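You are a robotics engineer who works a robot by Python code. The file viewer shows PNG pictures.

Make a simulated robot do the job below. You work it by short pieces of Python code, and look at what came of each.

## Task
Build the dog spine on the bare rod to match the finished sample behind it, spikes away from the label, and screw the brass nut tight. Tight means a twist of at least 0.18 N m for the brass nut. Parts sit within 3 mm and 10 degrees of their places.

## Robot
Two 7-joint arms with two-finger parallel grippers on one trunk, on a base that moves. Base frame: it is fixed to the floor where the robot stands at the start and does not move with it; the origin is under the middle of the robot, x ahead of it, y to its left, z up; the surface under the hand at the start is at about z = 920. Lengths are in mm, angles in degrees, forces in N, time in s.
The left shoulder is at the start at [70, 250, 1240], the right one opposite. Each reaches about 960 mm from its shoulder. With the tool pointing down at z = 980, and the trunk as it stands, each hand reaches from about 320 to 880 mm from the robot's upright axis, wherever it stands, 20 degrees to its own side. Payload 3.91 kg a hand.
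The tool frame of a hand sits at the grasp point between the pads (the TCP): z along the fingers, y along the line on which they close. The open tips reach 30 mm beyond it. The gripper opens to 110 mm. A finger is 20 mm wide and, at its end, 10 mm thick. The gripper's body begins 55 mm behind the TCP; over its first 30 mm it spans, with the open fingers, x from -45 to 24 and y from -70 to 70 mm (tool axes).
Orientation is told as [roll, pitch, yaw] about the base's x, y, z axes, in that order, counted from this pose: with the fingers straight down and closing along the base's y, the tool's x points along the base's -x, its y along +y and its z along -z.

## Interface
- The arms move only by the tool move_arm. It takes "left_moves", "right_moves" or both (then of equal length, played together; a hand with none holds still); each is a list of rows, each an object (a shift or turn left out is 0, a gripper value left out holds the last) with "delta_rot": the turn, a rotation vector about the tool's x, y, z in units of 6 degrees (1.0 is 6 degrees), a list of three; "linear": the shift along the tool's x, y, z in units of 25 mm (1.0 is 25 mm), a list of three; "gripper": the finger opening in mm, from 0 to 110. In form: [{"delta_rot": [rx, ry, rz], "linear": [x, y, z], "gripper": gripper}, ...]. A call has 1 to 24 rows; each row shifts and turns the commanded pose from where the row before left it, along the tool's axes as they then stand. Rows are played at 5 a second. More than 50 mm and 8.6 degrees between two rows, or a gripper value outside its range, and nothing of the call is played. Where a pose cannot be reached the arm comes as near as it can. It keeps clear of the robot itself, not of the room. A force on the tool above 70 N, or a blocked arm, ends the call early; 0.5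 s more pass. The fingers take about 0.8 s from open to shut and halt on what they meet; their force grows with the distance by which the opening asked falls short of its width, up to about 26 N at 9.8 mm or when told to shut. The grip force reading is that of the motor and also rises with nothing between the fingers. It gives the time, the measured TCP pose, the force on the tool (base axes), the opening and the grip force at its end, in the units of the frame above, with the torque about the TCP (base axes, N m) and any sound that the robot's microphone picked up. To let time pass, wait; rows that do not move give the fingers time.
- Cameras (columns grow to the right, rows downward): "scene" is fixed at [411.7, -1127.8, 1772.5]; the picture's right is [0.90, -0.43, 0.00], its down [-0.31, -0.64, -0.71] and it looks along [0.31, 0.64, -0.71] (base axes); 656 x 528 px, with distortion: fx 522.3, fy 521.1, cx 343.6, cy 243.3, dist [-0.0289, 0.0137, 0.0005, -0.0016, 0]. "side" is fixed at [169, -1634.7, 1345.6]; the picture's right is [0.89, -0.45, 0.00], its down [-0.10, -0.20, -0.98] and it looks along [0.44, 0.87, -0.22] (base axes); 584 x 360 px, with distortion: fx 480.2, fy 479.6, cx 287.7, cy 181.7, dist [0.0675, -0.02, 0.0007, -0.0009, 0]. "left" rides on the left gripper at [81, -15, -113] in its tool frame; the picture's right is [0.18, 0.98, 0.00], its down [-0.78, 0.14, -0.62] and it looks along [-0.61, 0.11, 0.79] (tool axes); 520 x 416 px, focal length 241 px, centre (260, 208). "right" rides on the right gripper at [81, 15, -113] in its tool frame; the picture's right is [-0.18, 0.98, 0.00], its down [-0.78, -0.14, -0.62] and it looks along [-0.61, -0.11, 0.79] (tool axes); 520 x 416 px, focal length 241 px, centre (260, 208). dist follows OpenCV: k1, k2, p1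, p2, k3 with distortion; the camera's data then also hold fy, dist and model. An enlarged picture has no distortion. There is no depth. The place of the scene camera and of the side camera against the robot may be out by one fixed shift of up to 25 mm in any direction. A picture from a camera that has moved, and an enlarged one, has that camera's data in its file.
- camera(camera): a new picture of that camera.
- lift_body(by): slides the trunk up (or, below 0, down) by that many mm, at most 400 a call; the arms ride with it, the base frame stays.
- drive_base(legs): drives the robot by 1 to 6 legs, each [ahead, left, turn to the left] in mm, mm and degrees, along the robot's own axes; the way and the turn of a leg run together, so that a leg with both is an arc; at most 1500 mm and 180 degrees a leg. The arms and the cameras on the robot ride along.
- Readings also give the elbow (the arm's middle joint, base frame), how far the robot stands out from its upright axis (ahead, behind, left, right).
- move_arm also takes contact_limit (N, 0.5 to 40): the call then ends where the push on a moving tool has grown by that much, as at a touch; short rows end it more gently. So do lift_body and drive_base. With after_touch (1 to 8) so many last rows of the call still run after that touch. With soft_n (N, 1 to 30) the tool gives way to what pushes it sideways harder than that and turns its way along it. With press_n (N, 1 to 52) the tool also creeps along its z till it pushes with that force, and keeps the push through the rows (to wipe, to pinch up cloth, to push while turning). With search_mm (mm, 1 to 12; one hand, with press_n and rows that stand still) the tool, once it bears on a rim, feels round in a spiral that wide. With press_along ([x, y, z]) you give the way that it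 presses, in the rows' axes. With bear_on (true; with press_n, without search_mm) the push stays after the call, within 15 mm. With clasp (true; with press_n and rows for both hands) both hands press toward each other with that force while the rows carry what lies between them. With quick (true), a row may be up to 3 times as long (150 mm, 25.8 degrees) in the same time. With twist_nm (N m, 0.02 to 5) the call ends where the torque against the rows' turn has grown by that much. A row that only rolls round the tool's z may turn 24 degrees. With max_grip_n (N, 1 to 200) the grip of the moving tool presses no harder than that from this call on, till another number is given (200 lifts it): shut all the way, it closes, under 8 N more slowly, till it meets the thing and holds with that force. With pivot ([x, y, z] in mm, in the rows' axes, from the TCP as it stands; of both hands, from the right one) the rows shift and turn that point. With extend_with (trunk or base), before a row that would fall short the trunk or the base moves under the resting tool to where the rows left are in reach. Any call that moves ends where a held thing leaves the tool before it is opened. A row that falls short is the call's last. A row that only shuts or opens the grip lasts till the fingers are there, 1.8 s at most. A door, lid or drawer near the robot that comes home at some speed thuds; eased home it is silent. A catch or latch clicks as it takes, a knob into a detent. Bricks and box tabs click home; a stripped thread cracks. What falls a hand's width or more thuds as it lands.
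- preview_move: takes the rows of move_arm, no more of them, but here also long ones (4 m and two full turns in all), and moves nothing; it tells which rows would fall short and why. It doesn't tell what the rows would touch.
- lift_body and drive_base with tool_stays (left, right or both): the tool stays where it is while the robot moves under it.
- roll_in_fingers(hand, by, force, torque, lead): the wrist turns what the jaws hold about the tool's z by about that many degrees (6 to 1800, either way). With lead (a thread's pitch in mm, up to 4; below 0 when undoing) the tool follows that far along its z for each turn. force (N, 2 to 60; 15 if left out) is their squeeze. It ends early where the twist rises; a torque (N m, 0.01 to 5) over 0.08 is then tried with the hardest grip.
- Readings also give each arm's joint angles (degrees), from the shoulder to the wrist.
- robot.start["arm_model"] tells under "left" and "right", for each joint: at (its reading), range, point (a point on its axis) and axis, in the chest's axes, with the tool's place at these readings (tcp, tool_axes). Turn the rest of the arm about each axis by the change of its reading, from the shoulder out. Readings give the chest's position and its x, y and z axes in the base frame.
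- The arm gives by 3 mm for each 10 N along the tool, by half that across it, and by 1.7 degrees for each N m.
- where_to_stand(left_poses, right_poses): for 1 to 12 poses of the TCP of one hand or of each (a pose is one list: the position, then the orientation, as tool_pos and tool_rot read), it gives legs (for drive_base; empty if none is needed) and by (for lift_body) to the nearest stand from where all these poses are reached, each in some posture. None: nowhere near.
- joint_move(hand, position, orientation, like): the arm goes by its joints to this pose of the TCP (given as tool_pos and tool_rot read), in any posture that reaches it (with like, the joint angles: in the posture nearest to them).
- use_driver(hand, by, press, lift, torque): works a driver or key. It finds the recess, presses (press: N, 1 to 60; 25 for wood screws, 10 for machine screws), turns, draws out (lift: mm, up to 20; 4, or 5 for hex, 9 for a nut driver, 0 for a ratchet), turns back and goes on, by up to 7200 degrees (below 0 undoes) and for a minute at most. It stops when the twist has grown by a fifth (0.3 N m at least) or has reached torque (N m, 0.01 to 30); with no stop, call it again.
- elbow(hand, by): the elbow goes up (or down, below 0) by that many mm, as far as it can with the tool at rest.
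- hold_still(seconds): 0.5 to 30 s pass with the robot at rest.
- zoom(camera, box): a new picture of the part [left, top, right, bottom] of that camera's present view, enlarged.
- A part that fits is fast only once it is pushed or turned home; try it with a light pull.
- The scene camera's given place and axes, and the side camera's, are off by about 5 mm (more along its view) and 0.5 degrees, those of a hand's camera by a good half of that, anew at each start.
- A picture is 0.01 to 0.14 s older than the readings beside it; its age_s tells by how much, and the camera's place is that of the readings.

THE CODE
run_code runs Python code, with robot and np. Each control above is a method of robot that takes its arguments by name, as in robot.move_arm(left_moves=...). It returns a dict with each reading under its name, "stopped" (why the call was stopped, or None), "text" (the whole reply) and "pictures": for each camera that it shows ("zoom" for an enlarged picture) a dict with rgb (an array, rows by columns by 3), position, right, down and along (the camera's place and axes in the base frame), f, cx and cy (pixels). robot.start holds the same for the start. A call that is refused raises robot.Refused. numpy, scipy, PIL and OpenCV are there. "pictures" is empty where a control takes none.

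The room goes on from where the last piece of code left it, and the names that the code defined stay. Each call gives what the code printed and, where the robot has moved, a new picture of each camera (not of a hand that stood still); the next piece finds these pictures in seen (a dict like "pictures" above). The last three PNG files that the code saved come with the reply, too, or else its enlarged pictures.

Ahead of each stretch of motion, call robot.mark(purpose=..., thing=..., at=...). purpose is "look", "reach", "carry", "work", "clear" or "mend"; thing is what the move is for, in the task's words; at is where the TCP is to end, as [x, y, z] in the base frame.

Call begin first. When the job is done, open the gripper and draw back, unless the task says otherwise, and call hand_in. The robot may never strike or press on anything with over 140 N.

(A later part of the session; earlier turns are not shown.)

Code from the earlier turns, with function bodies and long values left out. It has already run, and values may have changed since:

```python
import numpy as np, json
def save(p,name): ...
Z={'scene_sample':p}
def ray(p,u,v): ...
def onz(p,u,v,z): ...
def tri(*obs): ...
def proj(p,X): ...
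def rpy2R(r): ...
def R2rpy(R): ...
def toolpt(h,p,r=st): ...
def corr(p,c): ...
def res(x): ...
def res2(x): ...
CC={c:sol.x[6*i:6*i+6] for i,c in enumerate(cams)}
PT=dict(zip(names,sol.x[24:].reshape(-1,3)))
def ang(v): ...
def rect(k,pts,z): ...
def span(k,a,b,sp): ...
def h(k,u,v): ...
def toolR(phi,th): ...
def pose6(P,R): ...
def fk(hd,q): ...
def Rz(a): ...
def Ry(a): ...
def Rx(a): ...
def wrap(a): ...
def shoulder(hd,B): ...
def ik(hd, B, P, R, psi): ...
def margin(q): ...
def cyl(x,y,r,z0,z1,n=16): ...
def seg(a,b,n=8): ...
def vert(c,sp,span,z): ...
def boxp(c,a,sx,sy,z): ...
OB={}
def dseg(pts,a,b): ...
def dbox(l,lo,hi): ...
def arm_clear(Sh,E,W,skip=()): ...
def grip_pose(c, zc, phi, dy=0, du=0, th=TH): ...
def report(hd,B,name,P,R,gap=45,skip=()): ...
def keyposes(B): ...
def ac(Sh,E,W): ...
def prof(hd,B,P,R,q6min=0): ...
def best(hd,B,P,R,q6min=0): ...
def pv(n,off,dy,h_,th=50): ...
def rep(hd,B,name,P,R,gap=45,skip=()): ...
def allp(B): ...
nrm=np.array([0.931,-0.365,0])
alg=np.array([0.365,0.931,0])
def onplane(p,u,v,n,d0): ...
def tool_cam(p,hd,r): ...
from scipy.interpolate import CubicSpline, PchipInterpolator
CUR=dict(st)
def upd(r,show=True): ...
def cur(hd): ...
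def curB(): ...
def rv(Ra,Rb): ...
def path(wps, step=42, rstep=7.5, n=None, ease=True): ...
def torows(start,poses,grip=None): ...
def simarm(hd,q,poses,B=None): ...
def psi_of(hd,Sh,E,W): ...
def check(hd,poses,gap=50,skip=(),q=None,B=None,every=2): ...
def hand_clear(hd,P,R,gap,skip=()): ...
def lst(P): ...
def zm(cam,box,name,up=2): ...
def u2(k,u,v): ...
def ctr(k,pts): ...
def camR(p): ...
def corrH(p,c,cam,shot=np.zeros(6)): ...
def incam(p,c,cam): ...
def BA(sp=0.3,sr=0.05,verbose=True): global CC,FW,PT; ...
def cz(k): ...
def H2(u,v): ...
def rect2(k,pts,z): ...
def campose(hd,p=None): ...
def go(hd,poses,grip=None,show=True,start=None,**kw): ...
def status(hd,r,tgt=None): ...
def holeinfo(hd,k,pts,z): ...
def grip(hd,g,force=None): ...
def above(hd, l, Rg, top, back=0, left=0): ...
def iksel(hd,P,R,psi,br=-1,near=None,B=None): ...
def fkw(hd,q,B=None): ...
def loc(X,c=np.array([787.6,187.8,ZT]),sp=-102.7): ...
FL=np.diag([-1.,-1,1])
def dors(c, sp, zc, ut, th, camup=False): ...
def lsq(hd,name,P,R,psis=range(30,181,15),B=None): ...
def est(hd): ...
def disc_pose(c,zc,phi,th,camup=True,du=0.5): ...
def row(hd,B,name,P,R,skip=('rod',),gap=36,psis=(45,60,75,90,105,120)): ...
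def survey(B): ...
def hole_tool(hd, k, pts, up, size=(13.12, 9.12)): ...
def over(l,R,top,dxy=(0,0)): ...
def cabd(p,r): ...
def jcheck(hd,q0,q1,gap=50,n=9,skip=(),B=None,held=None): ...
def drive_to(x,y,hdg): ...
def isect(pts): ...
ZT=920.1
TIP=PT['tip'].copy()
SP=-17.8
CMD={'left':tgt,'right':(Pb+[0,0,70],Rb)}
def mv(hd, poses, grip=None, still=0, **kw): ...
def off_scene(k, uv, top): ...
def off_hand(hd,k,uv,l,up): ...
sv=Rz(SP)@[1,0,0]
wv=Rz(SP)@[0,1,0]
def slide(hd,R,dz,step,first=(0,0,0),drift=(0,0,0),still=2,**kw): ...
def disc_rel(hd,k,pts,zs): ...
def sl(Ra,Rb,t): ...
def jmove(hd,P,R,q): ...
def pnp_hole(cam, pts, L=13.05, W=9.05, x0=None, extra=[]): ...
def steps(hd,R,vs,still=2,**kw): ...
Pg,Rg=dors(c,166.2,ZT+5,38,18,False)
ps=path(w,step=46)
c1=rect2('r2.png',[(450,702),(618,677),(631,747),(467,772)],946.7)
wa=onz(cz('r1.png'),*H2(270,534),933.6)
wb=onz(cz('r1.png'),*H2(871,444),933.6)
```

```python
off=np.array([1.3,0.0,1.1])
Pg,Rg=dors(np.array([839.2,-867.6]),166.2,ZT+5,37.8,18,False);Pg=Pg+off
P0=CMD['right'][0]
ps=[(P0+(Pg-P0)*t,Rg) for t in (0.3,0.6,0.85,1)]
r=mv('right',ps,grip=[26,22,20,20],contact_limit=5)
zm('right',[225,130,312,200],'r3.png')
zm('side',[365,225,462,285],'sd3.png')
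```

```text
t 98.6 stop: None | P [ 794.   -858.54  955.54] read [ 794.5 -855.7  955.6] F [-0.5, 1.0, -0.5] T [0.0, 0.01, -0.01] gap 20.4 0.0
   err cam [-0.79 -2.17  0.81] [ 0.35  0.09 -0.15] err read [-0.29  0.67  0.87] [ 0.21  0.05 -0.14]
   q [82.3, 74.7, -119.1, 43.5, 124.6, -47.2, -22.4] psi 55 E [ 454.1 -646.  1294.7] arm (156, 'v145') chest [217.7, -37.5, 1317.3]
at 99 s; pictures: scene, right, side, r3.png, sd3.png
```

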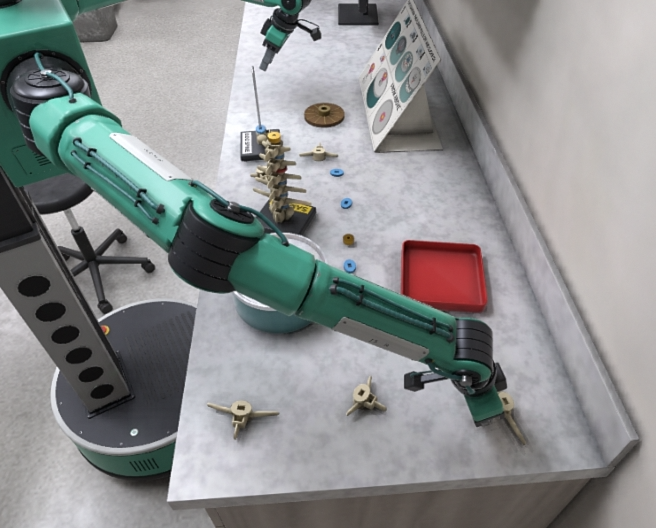

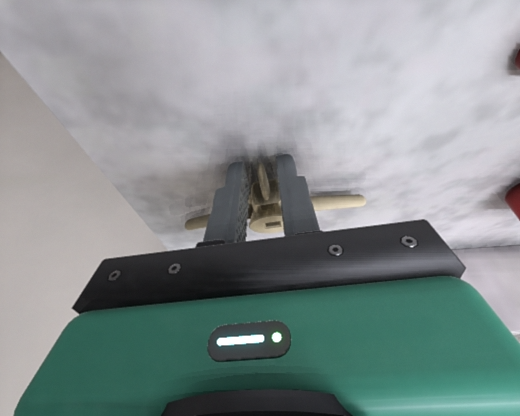

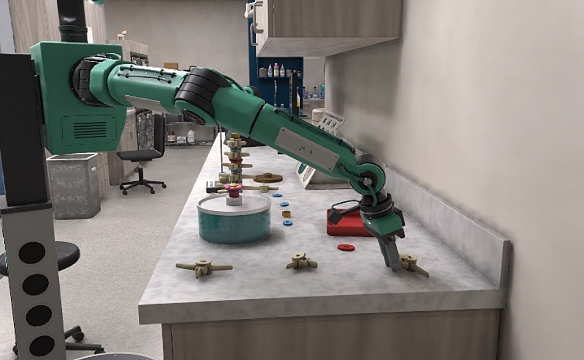

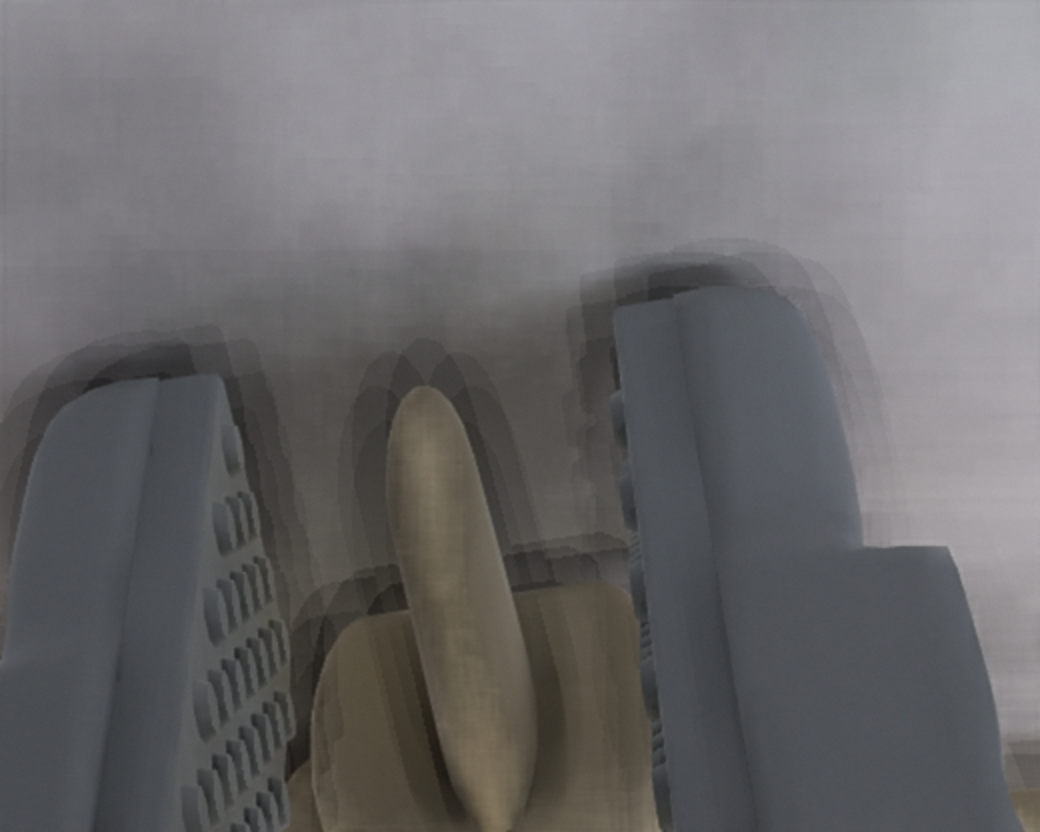

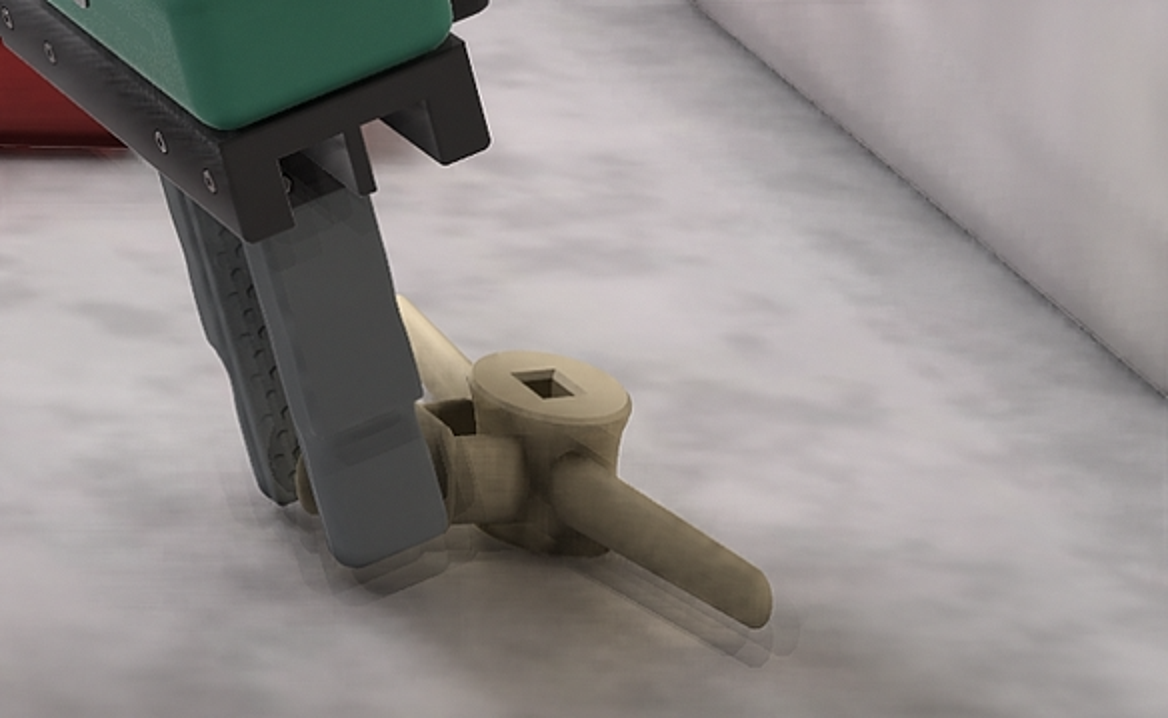

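```python
zm('right',[225,175,312,245],'r4.png')
r=grip('right',0,25)
zm('right',[175,150,385,250],'r5.png')
zm('side',[365,225,462,285],'sd4.png')
```

```text
t 99.1 stop: None | P [ 793.6  -857.55  955.02] read [ 794.  -855.9  955.6] F [0.0, -0.8, -0.2] T [-0.04, 0.0, -0.03] gap 4.0 26.1
   q [82.2, 74.8, -119.0, 43.7, 124.6, -47.0, -22.5] psi 55 E [ 455.4 -646.7 1293.2] arm (155, 'v145') chest [217.6, -37.5, 1317.3]
at 99 s; pictures: scene, right, side, r4.png, r5.png, sd4.png
```

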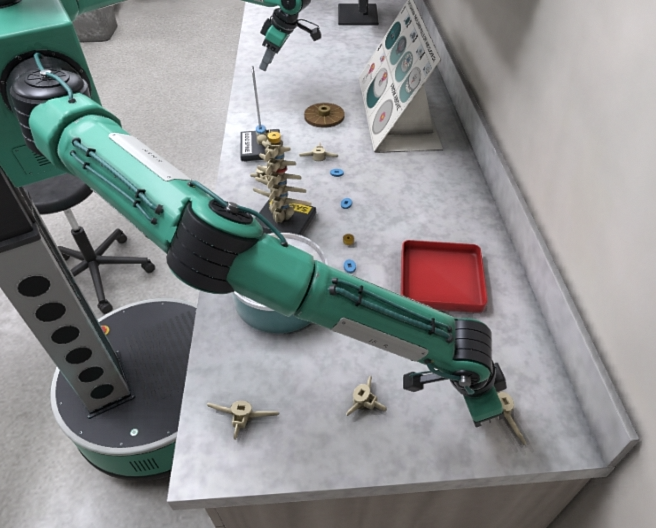

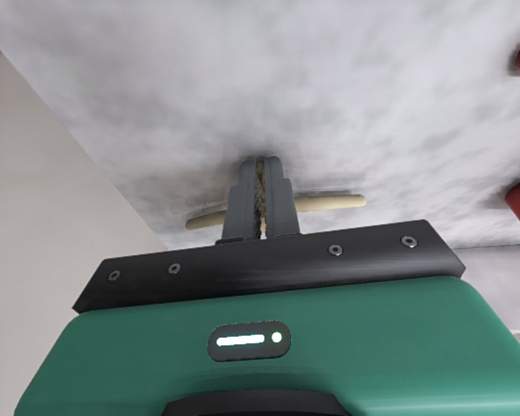

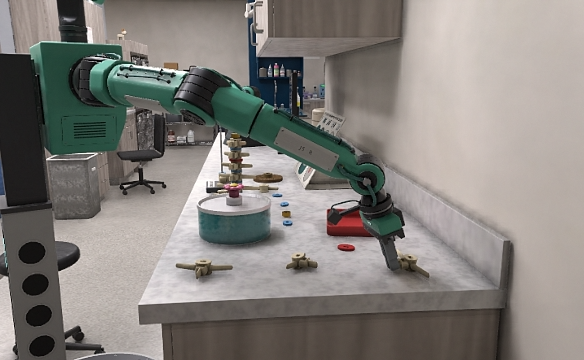

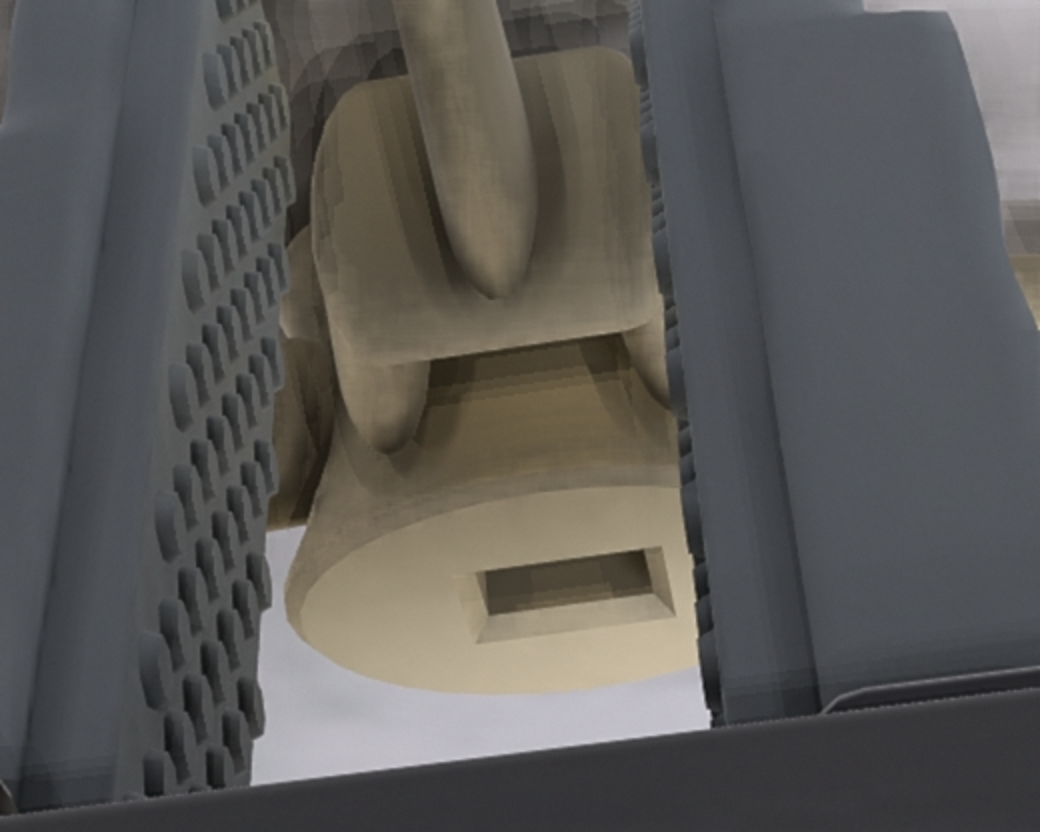

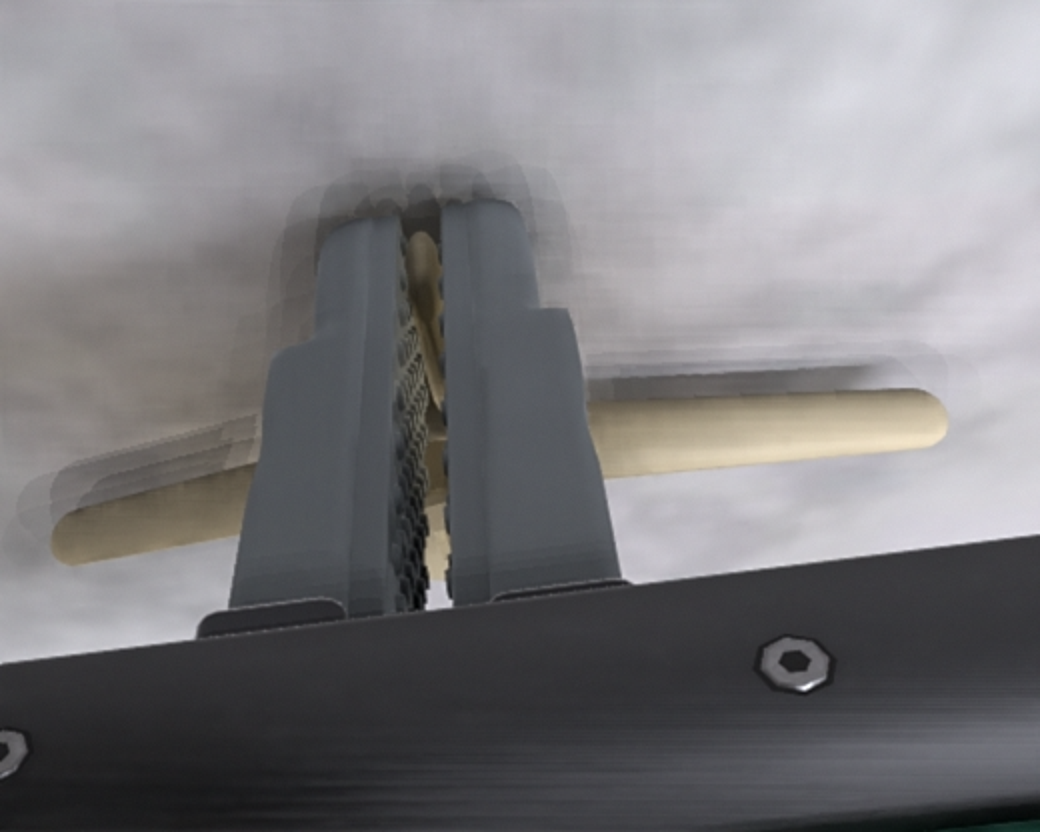

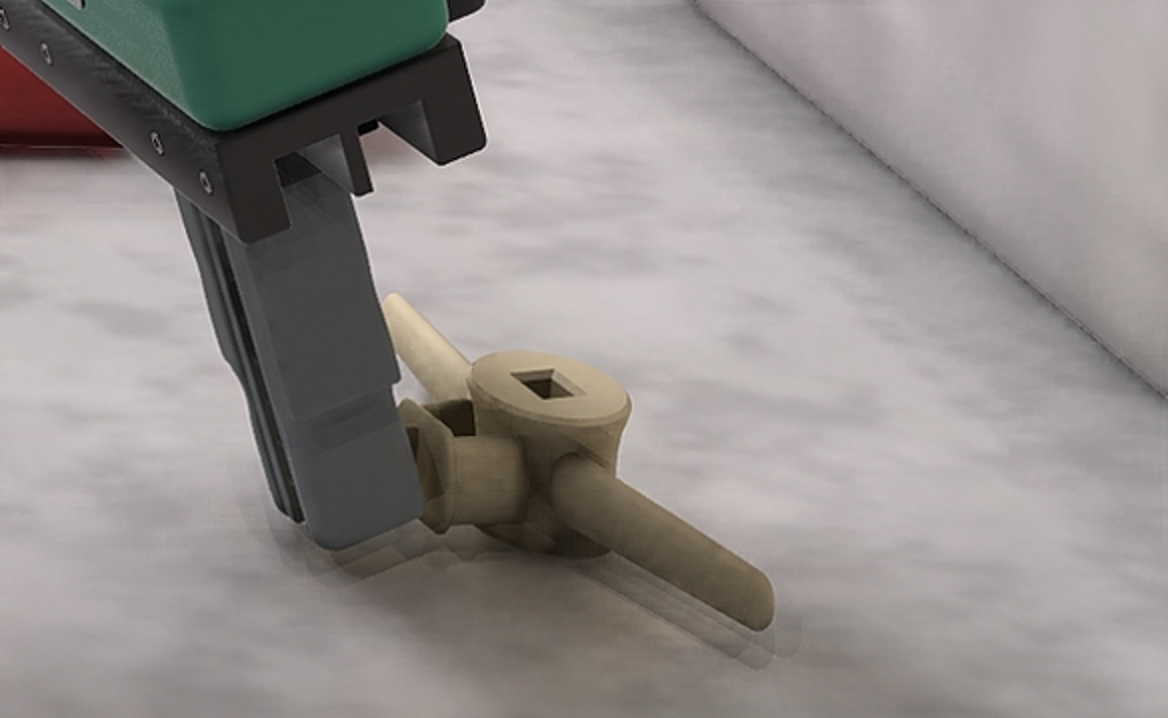

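```python
up=Rg.T@[0,0,1]
f=hole_tool('right','r4.png',[(458,576),(661,547),(676,616),(475,644)],up)
for d in (-7.5,-8,-8.5,-9):
    c,a,b=f(d);print(d,c,Rz(-166.2)@Rg@c,np.linalg.norm(a).round(2),np.linalg.norm(b).round(2))
Pe,Re=est('right');print(Pe,Rz(-166.2)@(PT['v3']-Pe))
cam=incam(Z['r5.png'],CC['R'],'R')
wa=onplane(cam,*H2(51,540),up,-8.3-13.2);wb=onplane(cam,*H2(948,420),up,-8.3-13.2);print(Rz(-166.2)@Rg@wa,Rz(-166.2)@Rg@wb)
OB.pop('v145',None)
RrodV=toolR(SP+180,18)@FL
lv=Rg.T@Rz(166.2)@np.array([-47.6,0,-8.3])
Pa,_=over(lv,RrodV,TIP[2]+26.6+14,-30*wv[:2]);print(Pa)
lsq('right','rod above',Pa,RrodV,psis=(45,55,65,75))
Pl,_=over(lv,RrodV,985+26.6);lsq('right','rod seated',Pl,RrodV,psis=(45,55,65,75))
```

```text
-7.5 [-41.49   0.76  21.37] [-46.06  -0.76  -7.5 ] 12.91 8.87
-8 [-42.17   0.69  22.11] [-46.94  -0.69  -8.  ] 12.98 8.92
-8.5 [-42.85   0.63  22.86] [-47.81  -0.63  -8.5 ] 13.05 8.97
-9 [-43.52   0.56  23.61] [-48.69  -0.56  -9.  ] 13.12 9.02
[ 793.84 -856.56  955.37] [-46.75  -0.19  -8.82]
[-51.37  72.08 -21.5 ] [-51.84 -74.17 -21.5 ]
[ 761.35    0.79 1210.65]
rod above [ 761.    1. 1211.] (204, 'stack')
   45 ([125, 11, -129, 88, 148, -70, -108], (203, 'rod'), 27) ([125, 11, -129, 88, -32, 70, 72], (203, 'rod'), 27)
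   55 ([119, 14, -120, 88, 140, -74, -102], (203, 'rod'), 26) ([119, 14, -120, 88, -40, 74, 78], (203, 'rod'), 26)
   65 ([113, 17, -111, 88, 131, -79, -97], (203, 'rod'), 18) ([113, 17, -111, 88, -49, 79, 83], (203, 'rod'), 18)
   75 ([106, 19, -102, 88, 124, -85, -92], (189, 'sample'), 20) ([106, 19, -102, 88, -56, 85, 88], (189, 'sample'), 20)
rod seated [ 771.   29. 1020.] (23, 'stack')
   45 ([107, 3, -135, 82, 140, -56, -108], (61, 'rod'), 39) ([107, 3, -135, 82, -40, 56, 72], (61, 'rod'), 39)
   55 ([102, 7, -126, 82, 130, -61, -103], (61, 'rod'), 48) ([102, 7, -126, 82, -50, 61, 77], (61, 'rod'), 48)
   65 ([97, 11, -118, 82, 121, -66, -98], (61, 'rod'), 73) ([97, 11, -118, 82, -59, 66, 82], (61, 'rod'), 73)
   75 ([91, 13, -109, 82, 112, -72, -95], (61, 'rod'), 107) ([91, 13, -109, 82, -68, 72, 85], (61, 'rod'), 107)
at 99 s; pictures: none, as the robot has not moved
```

```python
lv=Rg.T@Rz(166.2)@np.array([-47.3,-0.4,-8.3])
P0=CMD['right'][0]
Pa,_=over(lv,RrodV,TIP[2]+26.6+12,-30*wv[:2]-10*sv[:2]);qa=iksel('right',Pa,RrodV,57);print(Pa,qa)
def azR(az,th,camup=False):
    R=toolR(az,th);return R if camup else R@FL
for name,w in dict(
  A=[(P0,Rg),(P0+[0,2,35],Rg),(np.array([780,-800,1060.]),azR(-5,18))],
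  B=[(P0,Rg),(P0+[0,2,35],Rg),(np.array([770,-760,1100.]),azR(5,18)),(np.array([740,-520,1215.]),azR(50,18))],
  C=[(P0,Rg),(P0+[0,2,35],Rg),(np.array([770,-760,1100.]),azR(5,18)),(np.array([720,-520,1225.]),azR(60,18)),(np.array([700,-300,1240.]),azR(110,18))]).items():
    print(name);ps=path(w,step=46);q=check('right',ps,6,every=5)
    jcheck('right',q,qa,6,held=(lv-up*13,30))
```

```text
[ 751.67    4.31 1208.65] [ 118.4    15.   -118.45   89.9   137.64  -74.06  -99.48]
A
0 [ 795. -855.  980.] hand (116, 'v86') arm (192, 'v86') cab 477 psi 59 [  86   76 -119   45  121  -49  -20] err 0.0
3 [ 780. -800. 1060.] hand (155, 'v86') arm (257, 'v86') cab 511 psi 77 [ 103   87 -117   66  101  -60  -13] err 0.0
from [ 103.   87. -117.   66.  101.  -60.  -13.] to [ 118.   15. -118.   90.  138.  -74.  -99.]
0.00 [ 780. -800. 1060.] hand (155, 'v86') arm (257, 'v86') cab 515 tilt 18 part [ 827. -804. 1039.] 150 tray
0.12 [ 860. -692. 1091.] hand (113, 'tray') arm (252, 'flower') cab 405 tilt 19 part [ 906. -678. 1070.] 90 tray
0.25 [ 913. -575. 1123.] hand (140, 'tray') arm (250, 'flower') cab 290 tilt 20 part [ 951. -546. 1103.] 122 tray
0.38 [ 939. -456. 1153.] hand (172, 'tray') arm (252, 'flower') cab 178 tilt 20 part [ 965. -415. 1133.] 167 tray
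0.50 [ 940. -340. 1178.] hand (216, 'sample') arm (250, 'sample') cab 75 tilt 20 part [ 950. -293. 1158.] 195 sign
0.62 [ 918. -231. 1198.] hand (195, 'sign') arm (230, 'sample') cab 14 tilt 19 part [ 910. -185. 1177.] 179 sign
0.75 [ 876. -136. 1210.] hand (200, 'sample') arm (225, 'sample') cab 1 tilt 18 part [ 852.  -95. 1188.] 160 rod
0.88 [ 819.  -56. 1214.] hand (120, 'rod') arm (231, 'sample') cab -13 tilt 17 part [ 782.  -26. 1192.] 65 rod
1.00 [ 752.    7. 1211.] hand (31, 'rod') arm (198, 'rod') cab 33 tilt 18 part [ 707.   21. 1189.] 10 rod
B
0 [ 795. -855.  979.] hand (115, 'v86') arm (191, 'v86') cab 476 psi 58 [  85   76 -119   45  122  -49  -21] err 0.0
5 [ 763. -722. 1127.] hand (177, 'tray') arm (275, 'flower') cab 443 psi 90 [ 110   93 -110   82   95  -73  -21] err 0.0
10 [ 741. -535. 1212.] hand (173, 'flower') arm (273, 'flower') cab 283 psi 98 [ 115   91 -104  105  101  -85  -28] err 0.0
11 [ 740. -520. 1215.] hand (172, 'flower') arm (273, 'flower') cab 270 psi 98 [ 115   90 -104  106  102  -86  -29] err 0.0
from [ 115.   90. -104.  106.  102.  -86.  -29.] to [ 118.   15. -118.   90.  138.  -74.  -99.]
0.00 [ 740. -520. 1215.] hand (172, 'flower') arm (273, 'flower') cab 276 tilt 18 part [ 770. -484. 1194.] 178 flower
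0.12 [ 773. -458. 1227.] hand (177, 'sample') arm (272, 'flower') cab 207 tilt 18 part [ 793. -415. 1206.] 147 sample
0.25 [ 797. -392. 1237.] hand (143, 'sample') arm (269, 'flower') cab 134 tilt 17 part [ 805. -346. 1214.] 117 sample
0.38 [ 812. -324. 1242.] hand (126, 'sample') arm (254, 'sample') cab 61 tilt 17 part [ 808. -277. 1220.] 108 sample
0.50 [ 817. -254. 1245.] hand (127, 'sample') arm (241, 'sample') cab -11 tilt 16 part [ 802. -210. 1222.] 113 sample
0.62 [ 813. -186. 1243.] hand (143, 'sample') arm (235, 'sample') cab -33 tilt 16 part [ 788. -147. 1220.] 134 sample
0.75 [ 801. -118. 1236.] hand (163, 'rod') arm (233, 'sample') cab -27 tilt 16 part [ 767.  -86. 1214.] 116 rod
0.88 [ 780.  -54. 1226.] hand (95, 'rod') arm (237, 'sample') cab -7 tilt 17 part [ 740.  -30. 1204.] 56 rod
1.00 [ 752.    7. 1211.] hand (31, 'rod') arm (198, 'rod') cab 33 tilt 18 part [ 707.   21. 1189.] 10 rod
C
0 [ 795. -855.  979.] hand (115, 'v86') arm (191, 'v86') cab 476 psi 59 [  86   76 -119   45  121  -49  -21] err 0.0
5 [ 761. -723. 1128.] hand (179, 'tray') arm (275, 'flower') cab 445 psi 90 [ 110   93 -110   82   96  -73  -22] err 0.0
10 [ 726. -563. 1216.] hand (175, 'flower') arm (280, 'flower') cab 314 psi 100 [ 116   94 -103  103  102  -88  -35] err 0.0
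15 [ 707. -402. 1236.] hand (116, 'sample') arm (262, 'sample') cab 170 psi 95 [ 116   83 -103  115  112  -89  -48] err 0.0
19 [ 700. -300. 1240.] hand (52, 'sample') arm (220, 'sample') cab 70 psi 89 [ 114   70 -102  117  118  -86  -58] err 0.0
from [ 114.   70. -102.  117.  118.  -86.  -58.] to [ 118.   15. -118.   90.  138.  -74.  -99.]
0.00 [ 700. -300. 1240.] hand (52, 'sample') arm (220, 'sample') cab 76 tilt 18 part [ 683. -256. 1219.] 25 sample
0.12 [ 716. -265. 1241.] hand (50, 'sample') arm (217, 'sample') cab 32 tilt 19 part [ 694. -223. 1221.] 37 sample
0.25 [ 729. -229. 1242.] hand (61, 'sample') arm (215, 'sample') cab -8 tilt 19 part [ 702. -190. 1221.] 59 sample
0.38 [ 740. -191. 1240.] hand (84, 'sample') arm (215, 'sample') cab -25 tilt 19 part [ 708. -155. 1220.] 87 sample
0.50 [ 748. -152. 1238.] hand (114, 'sample') arm (218, 'sample') cab -21 tilt 19 part [ 712. -121. 1217.] 117 sample
0.62 [ 753. -113. 1233.] hand (141, 'rod') arm (222, 'sample') cab -13 tilt 19 part [ 714.  -85. 1213.] 109 rod
0.75 [ 755.  -73. 1227.] hand (103, 'rod') arm (228, 'sample') cab -1 tilt 19 part [ 714.  -50. 1207.] 75 rod
0.88 [ 755.  -33. 1220.] hand (65, 'rod') arm (220, 'rod') cab 15 tilt 19 part [ 711.  -15. 1199.] 41 rod
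1.00 [ 752.    7. 1211.] hand (31, 'rod') arm (198, 'rod') cab 33 tilt 18 part [ 707.   21. 1189.] 10 rod
at 99 s; pictures: none, as the robot has not moved
```

```python
def check2(hd,poses,gap=6,q=None,held=None,every=2,skip=(),B=None):
    sim=simarm(hd,CUR[hd+'_joint angles'] if q is None else q,poses,B)
    for i,((P,R),(q,Sh,E,W,err)) in enumerate(zip(poses,sim)):
        if i%every==0 or i==len(poses)-1:
            cb=[cabd(W,52),cabd(E,62),cabd((E+W)/2,48),cabd(P+R@[88,0,-122],35)]
            s=''
            if held is not None:
                cs=np.array([P+R@x for x in held[0]]);d={k:min(np.linalg.norm(p-c,axis=1).min()-r_ for c,r_ in zip(cs,held[1])) for k,p in OB.items() if k not in skip};k=min(d,key=d.get);s=f'part {d[k]:.0f} {k}'
            print(i,P.round(0),'hand',hand_clear(hd,P,R,gap,skip),'arm',arm_clear(Sh,E,W,[k for k in skip if k!='rod']),'cab',round(min(cb)),'WEFC'[int(np.argmin(cb))],'psi',round(psi_of(hd,Sh,E,W)),q.round(0).astype(int),'err',round(err,1),s)
    return sim[-1][0]
def heldV(l,R,sp,span):
    u=R.T@[0,0,1];w_=R.T@Rz(sp)@[0,1,0];c=l-u*13.3
    ts=np.linspace(-span/2+5,span/2-5,9);return ([c]+[c+w_*t for t in ts],[22]+[7]*9)
HV=heldV(lv,Rg,166.2,146)
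lsq('right','rod seated',Pl,RrodV,psis=(75,80,85,90,95,100))
lsq('right','rod above',Pa,RrodV,psis=(75,80,85,90,95,100))
w=[(P0,Rg),(P0+[0,2,35],Rg),(np.array([770,-760,1090.]),azR(5,18)),(np.array([770,-520,1190.]),azR(60,18)),(np.array([775,-290,1212.]),azR(112,18)),(np.array([765,-90,1210.]),azR(152,18)),(Pa,RrodV)]
ps=path(w,step=46);q=check2('right',ps,held=HV)
Pt,_=over(lv,RrodV,TIP[2]+26.6+5)
q=check2('right',path([(Pt,RrodV),(Pl,RrodV)],step=20),q=q,every=3,skip=('rod',))
```

```text
rod seated [ 771.   29. 1020.] (23, 'stack')
   75 ([91, 13, -109, 82, 112, -72, -95], (61, 'rod'), 107) ([91, 13, -109, 82, -68, 72, 85], (61, 'rod'), 107)
   80 ([88, 14, -104, 82, 108, -76, -94], (61, 'rod'), 125) ([88, 14, -104, 82, -72, 76, 86], (61, 'rod'), 125)
   85 ([84, 15, -99, 82, 104, -79, -93], (54, 'sample'), 144) ([84, 15, -99, 82, -76, 79, 87], (54, 'sample'), 144)
   90 ([81, 15, -95, 82, 101, -82, -92], (39, 'sample'), 163) ([81, 15, -95, 82, -79, 82, 88], (39, 'sample'), 163)
   95 ([78, 15, -90, 82, 97, -86, -92], (23, 'sample'), 182) ([78, 15, -90, 82, -83, 86, 88], (23, 'sample'), 182)
   100 ([75, 15, -85, 82, 93, -89, -91], (6, 'sample'), 194) ([75, 15, -85, 82, -87, 89, 89], (6, 'sample'), 194)
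rod above [ 752.    4. 1209.] (200, 'stack')
   75 ([106, 19, -102, 90, 124, -84, -91], (189, 'sample'), 24) ([106, 19, -102, 90, -56, 84, 89], (189, 'sample'), 24)
   80 ([103, 20, -97, 90, 120, -87, -89], (173, 'sample'), 28) ([103, 20, -97, 90, -60, 87, 91], (173, 'sample'), 28)
   85 ([99, 20, -92, 90, 117, -90, -87], (157, 'sample'), 34) ([99, 20, -92, 90, -63, 90, 93], (157, 'sample'), 34)
   90 ([96, 20, -87, 90, 113, -94, -86], (140, 'sample'), 36) ([96, 20, -87, 90, -67, 94, 94], (140, 'sample'), 36)
   95 ([92, 20, -82, 90, 110, -97, -84], (122, 'sample'), 36) ([92, 20, -82, 90, -70, 97, 96], (122, 'sample'), 36)
   100 ([88, 19, -77, 90, 107, -101, -83], (103, 'sample'), 36) ([88, 19, -77, 90, -73, 101, 97], (103, 'sample'), 36)
0 [ 795. -855.  980.] hand (116, 'v86') arm (192, 'v86') cab 480 E psi 59 [  86   76 -119   45  121  -49  -21] err 0.0 part 132 tray
2 [ 780. -809. 1055.] hand (152, 'v86') arm (253, 'v86') cab 518 F psi 76 [ 102   86 -117   64  103  -59  -15] err 0.0 part 125 tray
4 [ 770. -745. 1100.] hand (165, 'tray') arm (269, 'flower') cab 471 W psi 86 [ 107   91 -113   77   97  -68  -20] err 0.0 part 130 tray
6 [ 770. -684. 1134.] hand (167, 'tray') arm (268, 'flower') cab 418 W psi 90 [ 110   92 -110   85   97  -74  -27] err 0.0 part 145 tray
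8 [ 770. -617. 1164.] hand (174, 'flower') arm (266, 'flower') cab 360 W psi 93 [ 112   91 -108   92  100  -79  -33] err 0.0 part 158 flower
10 [ 770. -548. 1185.] hand (170, 'flower') arm (264, 'flower') cab 298 W psi 93 [ 113   88 -107   98  103  -82  -39] err 0.0 part 160 flower
12 [ 770. -479. 1196.] hand (174, 'flower') arm (263, 'flower') cab 234 W psi 92 [ 113   83 -107  102  107  -83  -45] err 0.0 part 128 sample
14 [ 772. -412. 1205.] hand (131, 'sample') arm (256, 'sample') cab 169 W psi 90 [ 112   76 -106  104  111  -83  -52] err 0.0 part 81 sample
16 [ 774. -346. 1210.] hand (88, 'sample') arm (230, 'sample') cab 102 W psi 87 [ 111   69 -105  105  114  -83  -59] err 0.0 part 42 sample
18 [ 775. -281. 1212.] hand (73, 'sample') arm (210, 'sample') cab 39 W psi 85 [ 109   60 -104  105  117  -83  -67] err 0.0 part 22 sample
20 [ 773. -216. 1212.] hand (85, 'sample') arm (197, 'sample') cab 0 W psi 83 [ 108   51 -102  103  118  -84  -75] err 0.0 part 36 sample
22 [ 769. -141. 1211.] hand (128, 'sample') arm (190, 'sample') cab 1 W psi 81 [ 106   41 -101  100  120  -85  -82] err 0.0 part 81 sample
24 [ 760.  -50. 1209.] hand (78, 'rod') arm (189, 'sample') cab 16 W psi 79 [104  28 -99  94 121 -86 -87] err 0.0 part 27 rod
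26 [ 752.    4. 1209.] hand (30, 'rod') arm (178, 'sample') cab 29 F psi 79 [103  20 -98  90 121 -86 -89] err 0.0 part 18 rod
0 [ 770.   30. 1191.] hand (184, 'stack') arm (163, 'sample') cab 37 F psi 79 [102  16 -99  84 120 -86 -91] err 0.0 
3 [ 770.   30. 1135.] hand (130, 'stack') arm (135, 'rod') cab 69 F psi 78 [  98   16 -101   85  117  -82  -92] err 0.0 
6 [ 770.   30. 1080.] hand (76, 'stack') arm (93, 'rod') cab 96 E psi 78 [  93   15 -104   84  113  -78  -93] err 0.0 
9 [ 771.   29. 1026.] hand (26, 'stack') arm (63, 'rod') cab 113 E psi 78 [  89   14 -106   82  110  -74  -94] err 0.0 
10 [ 771.   29. 1020.] hand (19, 'stack') arm (61, 'rod') cab 116 E psi 78 [  89   14 -106   82  110  -74  -95] err 0.0
at 99 s; pictures: none, as the robot has not moved
```

```python
Pa,_=over(lv,RrodV,TIP[2]+26.6+7,(0,0))
print(Pa,alg,nrm)
Pb,_=over(lv,RrodV,TIP[2]+26.6+8,-28*wv[:2])
w=[(P0,Rg),(P0+[0,2,35],Rg),(np.array([785,-760,1060.]),azR(5,18)),(np.array([820,-520,1110.]),azR(60,18)),(np.array([845,-290,1135.]),azR(112,18)),(np.array([800,-120,1185.]),azR(152,18)),(Pb,RrodV),(Pa,RrodV)]
ps=path(w,step=46);q=check2('right',ps,held=HV,every=1)
```

```text
[ 770.36   29.82 1203.65] [0.36 0.93 0.  ] [ 0.93 -0.36  0.  ]
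0 [ 795. -855.  980.] hand (116, 'v86') arm (192, 'v86') cab 480 E psi 59 [  86   76 -119   45  121  -49  -21] err 0.0 part 133 tray
1 [ 792. -835. 1019.] hand (152, 'v86') arm (225, 'v86') cab 503 E psi 67 [  95   80 -119   54  111  -53  -17] err 0.0 part 123 tray
2 [ 788. -797. 1044.] hand (152, 'v86') arm (244, 'v86') cab 511 F psi 74 [ 100   85 -118   64  104  -57  -16] err 0.0 part 107 tray
3 [ 785. -763. 1059.] hand (144, 'tray') arm (255, 'v86') cab 492 W psi 78 [ 103   87 -116   71  101  -60  -18] err 0.0 part 98 tray
4 [ 786. -735. 1068.] hand (130, 'tray') arm (253, 'flower') cab 470 W psi 80 [ 104   88 -116   75  101  -62  -23] err 0.0 part 95 tray
5 [ 788. -706. 1077.] hand (120, 'tray') arm (248, 'flower') cab 447 W psi 82 [ 105   88 -115   79  101  -64  -27] err 0.0 part 96 tray
6 [ 792. -675. 1084.] hand (114, 'tray') arm (242, 'flower') cab 421 W psi 83 [ 105   88 -114   82  101  -66  -31] err 0.0 part 92 tray
7 [ 798. -642. 1091.] hand (111, 'tray') arm (237, 'flower') cab 393 W psi 83 [ 105   87 -114   84  102  -67  -34] err 0.0 part 97 tray
8 [ 805. -608. 1097.] hand (114, 'tray') arm (232, 'flower') cab 362 W psi 83 [ 106   85 -114   87  103  -68  -38] err 0.0 part 103 tray
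9 [ 812. -572. 1103.] hand (120, 'tray') arm (227, 'flower') cab 330 W psi 83 [ 106   82 -113   89  104  -69  -42] err 0.0 part 108 tray
10 [ 818. -536. 1108.] hand (125, 'tray') arm (225, 'flower') cab 297 W psi 83 [ 106   80 -113   90  106  -69  -45] err 0.0 part 114 tray
11 [ 823. -500. 1113.] hand (131, 'tray') arm (224, 'flower') cab 265 W psi 82 [ 105   77 -113   92  107  -70  -48] err 0.0 part 122 tray
12 [ 828. -465. 1117.] hand (136, 'tray') arm (225, 'flower') cab 233 W psi 82 [ 105   74 -112   93  108  -71  -52] err 0.0 part 117 sample
13 [ 833. -430. 1120.] hand (142, 'tray') arm (227, 'flower') cab 202 W psi 81 [ 105   70 -112   93  110  -71  -56] err 0.0 part 95 sample
14 [ 837. -397. 1123.] hand (139, 'sample') arm (222, 'sample') cab 172 W psi 80 [ 104   67 -111   93  111  -72  -60] err 0.0 part 77 sample
15 [ 841. -364. 1126.] hand (126, 'sample') arm (209, 'sample') cab 144 W psi 80 [ 104   63 -110   93  112  -73  -64] err 0.0 part 65 sample
16 [ 844. -332. 1129.] hand (119, 'sample') arm (198, 'sample') cab 119 W psi 79 [ 103   59 -110   93  113  -74  -69] err 0.0 part 58 sample
17 [ 845. -301. 1133.] hand (116, 'sample') arm (189, 'sample') cab 97 W psi 79 [ 103   56 -109   92  114  -76  -73] err 0.0 part 56 sample
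18 [ 844. -272. 1139.] hand (115, 'sample') arm (182, 'sample') cab 79 W psi 79 [ 102   52 -108   91  115  -77  -77] err 0.0 part 60 sample
19 [ 840. -244. 1146.] hand (119, 'sample') arm (178, 'sample') cab 65 W psi 79 [ 102   49 -107   91  116  -79  -81] err 0.0 part 67 sample
20 [ 832. -215. 1156.] hand (121, 'sample') arm (176, 'sample') cab 55 W psi 79 [ 103   46 -106   91  117  -81  -85] err 0.0 part 68 sample
21 [ 822. -185. 1166.] hand (126, 'sample') arm (176, 'sample') cab 45 W psi 79 [ 103   42 -105   92  118  -83  -88] err 0.0 part 70 sample
22 [ 809. -150. 1177.] hand (138, 'sample') arm (177, 'sample') cab 34 W psi 79 [ 103   38 -104   92  119  -84  -91] err 0.0 part 82 sample
23 [ 796. -108. 1187.] hand (142, 'rod') arm (180, 'sample') cab 24 W psi 78 [ 104   33 -102   92  120  -86  -93] err 0.0 part 85 rod
24 [ 779.  -67. 1196.] hand (97, 'rod') arm (184, 'sample') cab 17 W psi 78 [ 104   28 -101   92  120  -86  -93] err 0.0 part 41 rod
25 [ 765.  -23. 1203.] hand (55, 'rod') arm (186, 'sample') cab 21 F psi 78 [ 104   23 -100   90  121  -86  -92] err 0.0 part 16 rod
26 [ 764.   15. 1204.] hand (32, 'rod') arm (177, 'sample') cab 28 F psi 77 [ 104   18 -100   87  122  -86  -91] err 0.0 part 4 rod
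27 [ 770.   30. 1204.] hand (33, 'rod') arm (172, 'sample') cab 30 F psi 77 [ 104   16 -100   84  122  -86  -92] err 0.0 part -2 rod
at 99 s; pictures: none, as the robot has not moved
```

```python
def beige(p):
    a=p['rgb'].astype(float);m=((a[...,0]-a[...,2])>0.16*a[...,0])&(a[...,0]>60)&(a[...,1]>0.8*a[...,0])
    from scipy import ndimage as ni
    m=ni.binary_opening(m,iterations=2);W=m.shape[1];out=[]
    for s in (slice(0,int(W*.25)),slice(int(W*.62),W)):
        y,x=np.nonzero(m[:,s]);out+=[x.mean(),y.mean(),len(x)] if len(x) else [0,0,0]
    return np.round(out,1)
b0=beige(Z['r5.png']);print(b0)
Pb,_=over(lv,RrodV,TIP[2]+26.6+8,-28*wv[:2]-4*sv[:2])
P1=P0+[0,1,30]
w=[(P1,Rg),(np.array([788,-780,1050.]),azR(2,18)),(np.array([820,-520,1110.]),azR(60,18)),(np.array([842,-290,1132.]),azR(112,18)),(np.array([780,-125,1180.]),azR(152,18)),(Pb,RrodV)]
ps=path(w,step=46,rstep=8);q=check2('right',[(P1,Rg)]+ps,held=HV,every=2)
robot.mark(purpose='carry',thing='widest vertebra',at=lst(Pl))
r=mv('right',[(P0+[0,0,8],Rg),(P1,Rg)])
zm('right',[175,150,385,250],'r6.png');b1=beige(Z['r6.png']);print(b1)
```

```text
[  77.5  259.  2865.    69.4  213.1 4672. ]
0 [ 795. -855.  985.] hand (121, 'v86') arm (196, 'v86') cab 481 E psi 59 [  87   76 -119   45  121  -50  -20] err 0.0 part 133 tray
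2 [ 789. -806. 1033.] hand (149, 'v86') arm (235, 'v86') cab 514 F psi 72 [  98   84 -118   61  107  -56  -18] err 0.0 part 107 tray
4 [ 790. -734. 1067.] hand (127, 'tray') arm (252, 'flower') cab 469 W psi 80 [ 103   87 -115   74  101  -62  -23] err 0.0 part 93 tray
6 [ 798. -665. 1086.] hand (111, 'tray') arm (240, 'flower') cab 410 W psi 82 [ 105   87 -114   82  101  -65  -30] err 0.0 part 92 tray
8 [ 809. -596. 1099.] hand (116, 'tray') arm (230, 'flower') cab 351 W psi 83 [ 105   84 -113   87  103  -68  -38] err 0.0 part 104 tray
10 [ 819. -527. 1109.] hand (127, 'tray') arm (225, 'flower') cab 290 W psi 83 [ 105   79 -113   91  106  -70  -46] err 0.0 part 115 tray
12 [ 828. -456. 1117.] hand (137, 'tray') arm (224, 'flower') cab 226 W psi 82 [ 105   73 -112   93  108  -71  -53] err 0.0 part 111 sample
14 [ 836. -385. 1122.] hand (131, 'sample') arm (215, 'sample') cab 164 W psi 80 [ 104   66 -111   94  111  -72  -61] err 0.0 part 69 sample
16 [ 841. -318. 1128.] hand (114, 'sample') arm (191, 'sample') cab 111 W psi 79 [ 102   58 -109   93  114  -75  -70] err 0.0 part 53 sample
18 [ 838. -259. 1138.] hand (111, 'sample') arm (176, 'sample') cab 76 W psi 79 [ 102   51 -107   92  115  -78  -79] err 0.0 part 57 sample
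20 [ 814. -205. 1155.] hand (108, 'sample') arm (168, 'sample') cab 56 W psi 79 [ 103   46 -106   95  117  -81  -86] err 0.0 part 55 sample
22 [ 782. -133. 1178.] hand (131, 'sample') arm (171, 'sample') cab 33 W psi 79 [ 104   38 -103   97  118  -84  -91] err 0.0 part 80 sample
24 [ 765.  -48. 1196.] hand (75, 'rod') arm (183, 'sample') cab 21 F psi 78 [ 104   27 -101   93  120  -85  -91] err 0.0 part 19 rod
26 [ 758.    4. 1205.] hand (31, 'rod') arm (179, 'sample') cab 28 F psi 77 [ 104   20 -100   89  122  -86  -91] err 0.0 part 13 rod
t 100.0 stop: None | P [ 792.4  -857.01  984.92] read [ 792.6 -855.7  985.2] F [0.8, 0.5, -0.1] T [-0.01, 0.02, -0.02] gap 4.0 25.5
   err cam [-2.39 -1.64  0.19] [ 0.29 -0.09 -0.24] err read [-2.19 -0.33  0.47] [ 0.16 -0.14 -0.04]
   q [87.5, 77.4, -118.5, 47.2, 118.2, -50.1, -19.0] psi 61 E [ 440.8 -654.  1303.9] arm (196, 'v86') chest [217.1, -37.3, 1317.3]
[  77.6  259.2 2763.    68.4  213.  4593. ]
at 100 s; pictures: scene, right, side, r6.png
```

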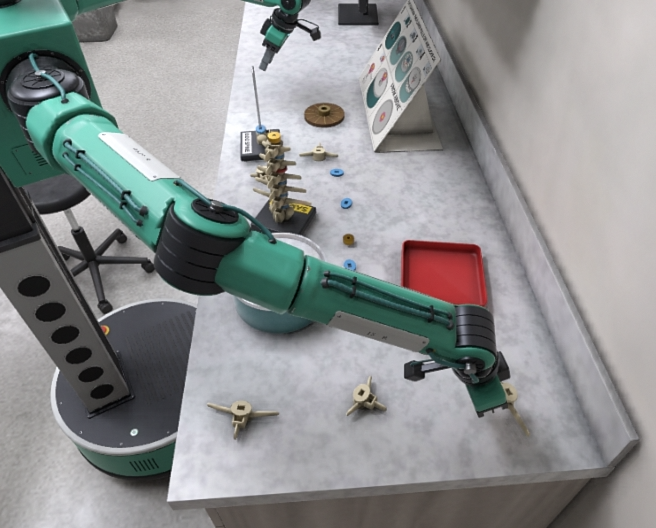

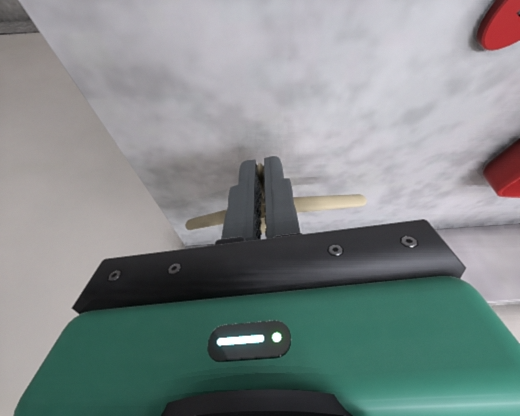

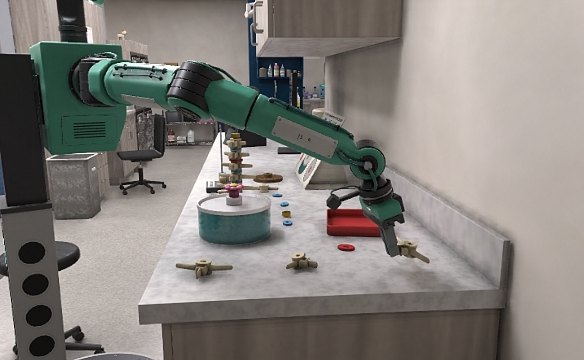

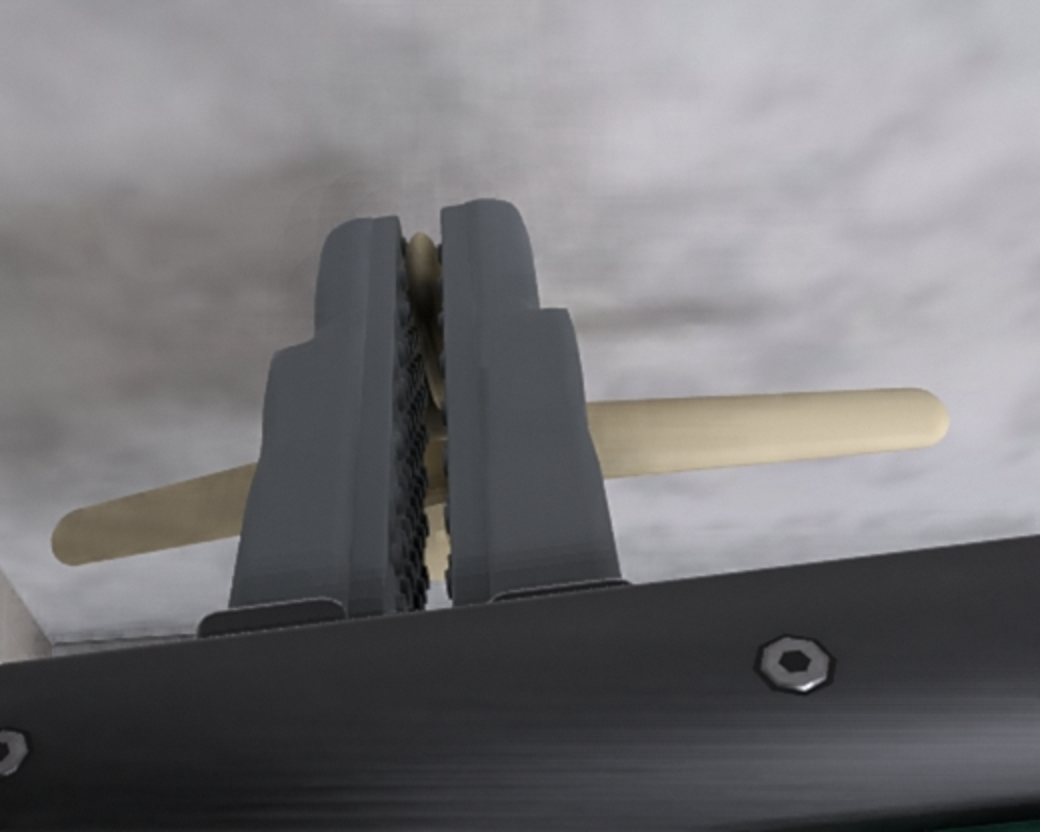

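```python
Pe,_=est('right');CMD['right']=(Pe,Rg)
Pa,_=over(lv,RrodV,TIP[2]+26.6+6)
Pb,_=over(lv,RrodV,TIP[2]+26.6+10,-34*wv[:2]-3*sv[:2])
w=[(Pe,Rg),(np.array([788,-780,1050.]),azR(2,18)),(np.array([820,-520,1110.]),azR(60,18)),(np.array([842,-290,1132.]),azR(112,18)),(np.array([780,-125,1182.]),azR(152,18)),(Pb,RrodV)]
ps=path(w,step=46,rstep=8,ease=False)
ps=[((Pe+ps[0][0])/2,sl(Rg,ps[0][1],.5))]+ps+[(Pb*0.3+Pa*0.7+[0,0,1],RrodV),(Pa,RrodV)]
print(len(ps))
def mvlong(hd,ps,**kw):
    r=None
    for i in range(0,len(ps),24):
        r=mv(hd,ps[i:i+24],**kw)
        if r['stopped']: break
    return r
ps=path([(Pe,Rg)]+w[1:],n=22,step=49,rstep=8.5,ease=False)
d=[(np.linalg.norm(b[0]-a[0]),np.linalg.norm(rv(a[1],b[1]))) for a,b in zip([(Pe,Rg)]+ps,ps)];print(np.max(d,0))
```

```text
27
[49.99  8.67]
at 100 s; pictures: none, as the robot has not moved
```

```python
def evenpath(pts,Rfun,n=24,ease=(0.5,0.85,0.4)):
    # positions through pts (smooth); orientation Rfun(t) with t the share of the way
    Ps=np.array(pts,float);s=np.r_[0,np.cumsum(np.linalg.norm(np.diff(Ps,axis=0),axis=1))]
    fp=PchipInterpolator(s,Ps);ss=np.linspace(0,s[-1],500);c=np.r_[0,np.cumsum(np.linalg.norm(np.diff(fp(ss),axis=0),axis=1))]
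    w=np.ones(n);w[0]=ease[0];w[-2]=ease[1];w[-1]=ease[2];t=np.cumsum(w)/w.sum()
    ps=[(fp(np.interp(x*c[-1],c,ss)),Rfun(x)) for x in t];st=[(Ps[0],Rfun(0))]+ps
    d=np.max([(np.linalg.norm(b[0]-a[0]),np.linalg.norm(rv(a[1],b[1]))) for a,b in zip(st,ps)],0);print('rows',n,'largest step',d)
    return ps
ps=evenpath([Pe,[788,-785,1050],[820,-520,1110],[842,-290,1132],[778,-125,1180],Pb],lambda t:azR(-13.8+176*t,18),24)
q=check2('right',ps,held=HV,every=2)
```

```text
rows 24 largest step [40.31  7.74]
0 [ 791. -843. 1000.] hand (134, 'v86') arm (208, 'v86') cab 495 E psi 64 [  90   79 -118   50  116  -52  -21] err 0.0 part 125 tray
2 [ 788. -782. 1051.] hand (152, 'tray') arm (251, 'v86') cab 509 F psi 76 [  99   85 -115   66  105  -59  -24] err 0.0 part 102 tray
4 [ 794. -706. 1077.] hand (119, 'tray') arm (249, 'flower') cab 446 W psi 81 [ 102   87 -113   77  102  -64  -29] err 0.0 part 95 tray
6 [ 805. -628. 1094.] hand (111, 'tray') arm (234, 'flower') cab 378 W psi 83 [ 104   85 -112   85  102  -67  -35] err 0.0 part 99 tray
8 [ 817. -549. 1106.] hand (124, 'tray') arm (225, 'flower') cab 308 W psi 83 [ 104   81 -111   90  104  -69  -41] err 0.0 part 112 tray
10 [ 826. -469. 1116.] hand (135, 'tray') arm (222, 'flower') cab 238 W psi 82 [ 104   75 -111   94  107  -70  -48] err 0.0 part 120 sample
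12 [ 836. -389. 1122.] hand (134, 'sample') arm (214, 'sample') cab 169 W psi 81 [ 103   67 -110   95  109  -71  -55] err 0.0 part 72 sample
14 [ 842. -309. 1129.] hand (110, 'sample') arm (185, 'sample') cab 108 W psi 80 [ 102   58 -108   94  112  -73  -62] err 0.0 part 60 sample
16 [ 828. -233. 1146.] hand (106, 'sample') arm (168, 'sample') cab 66 W psi 80 [ 102   50 -106   96  114  -76  -68] err 0.0 part 68 sample
18 [ 792. -164. 1169.] hand (111, 'sample') arm (164, 'sample') cab 43 W psi 80 [ 103   44 -104   99  116  -79  -73] err 0.0 part 80 sample
20 [ 770.  -89. 1188.] hand (115, 'rod') arm (174, 'sample') cab 25 W psi 80 [ 103   34 -101   97  119  -82  -80] err 0.0 part 61 rod
22 [ 759.  -17. 1204.] hand (47, 'rod') arm (181, 'sample') cab 25 F psi 79 [103  23 -98  91 120 -86 -88] err 0.0 part 15 rod
23 [ 757.   -2. 1207.] hand (36, 'rod') arm (177, 'sample') cab 28 F psi 79 [103  21 -98  90 120 -87 -90] err 0.0 part 16 rod
at 100 s; pictures: none, as the robot has not moved
```

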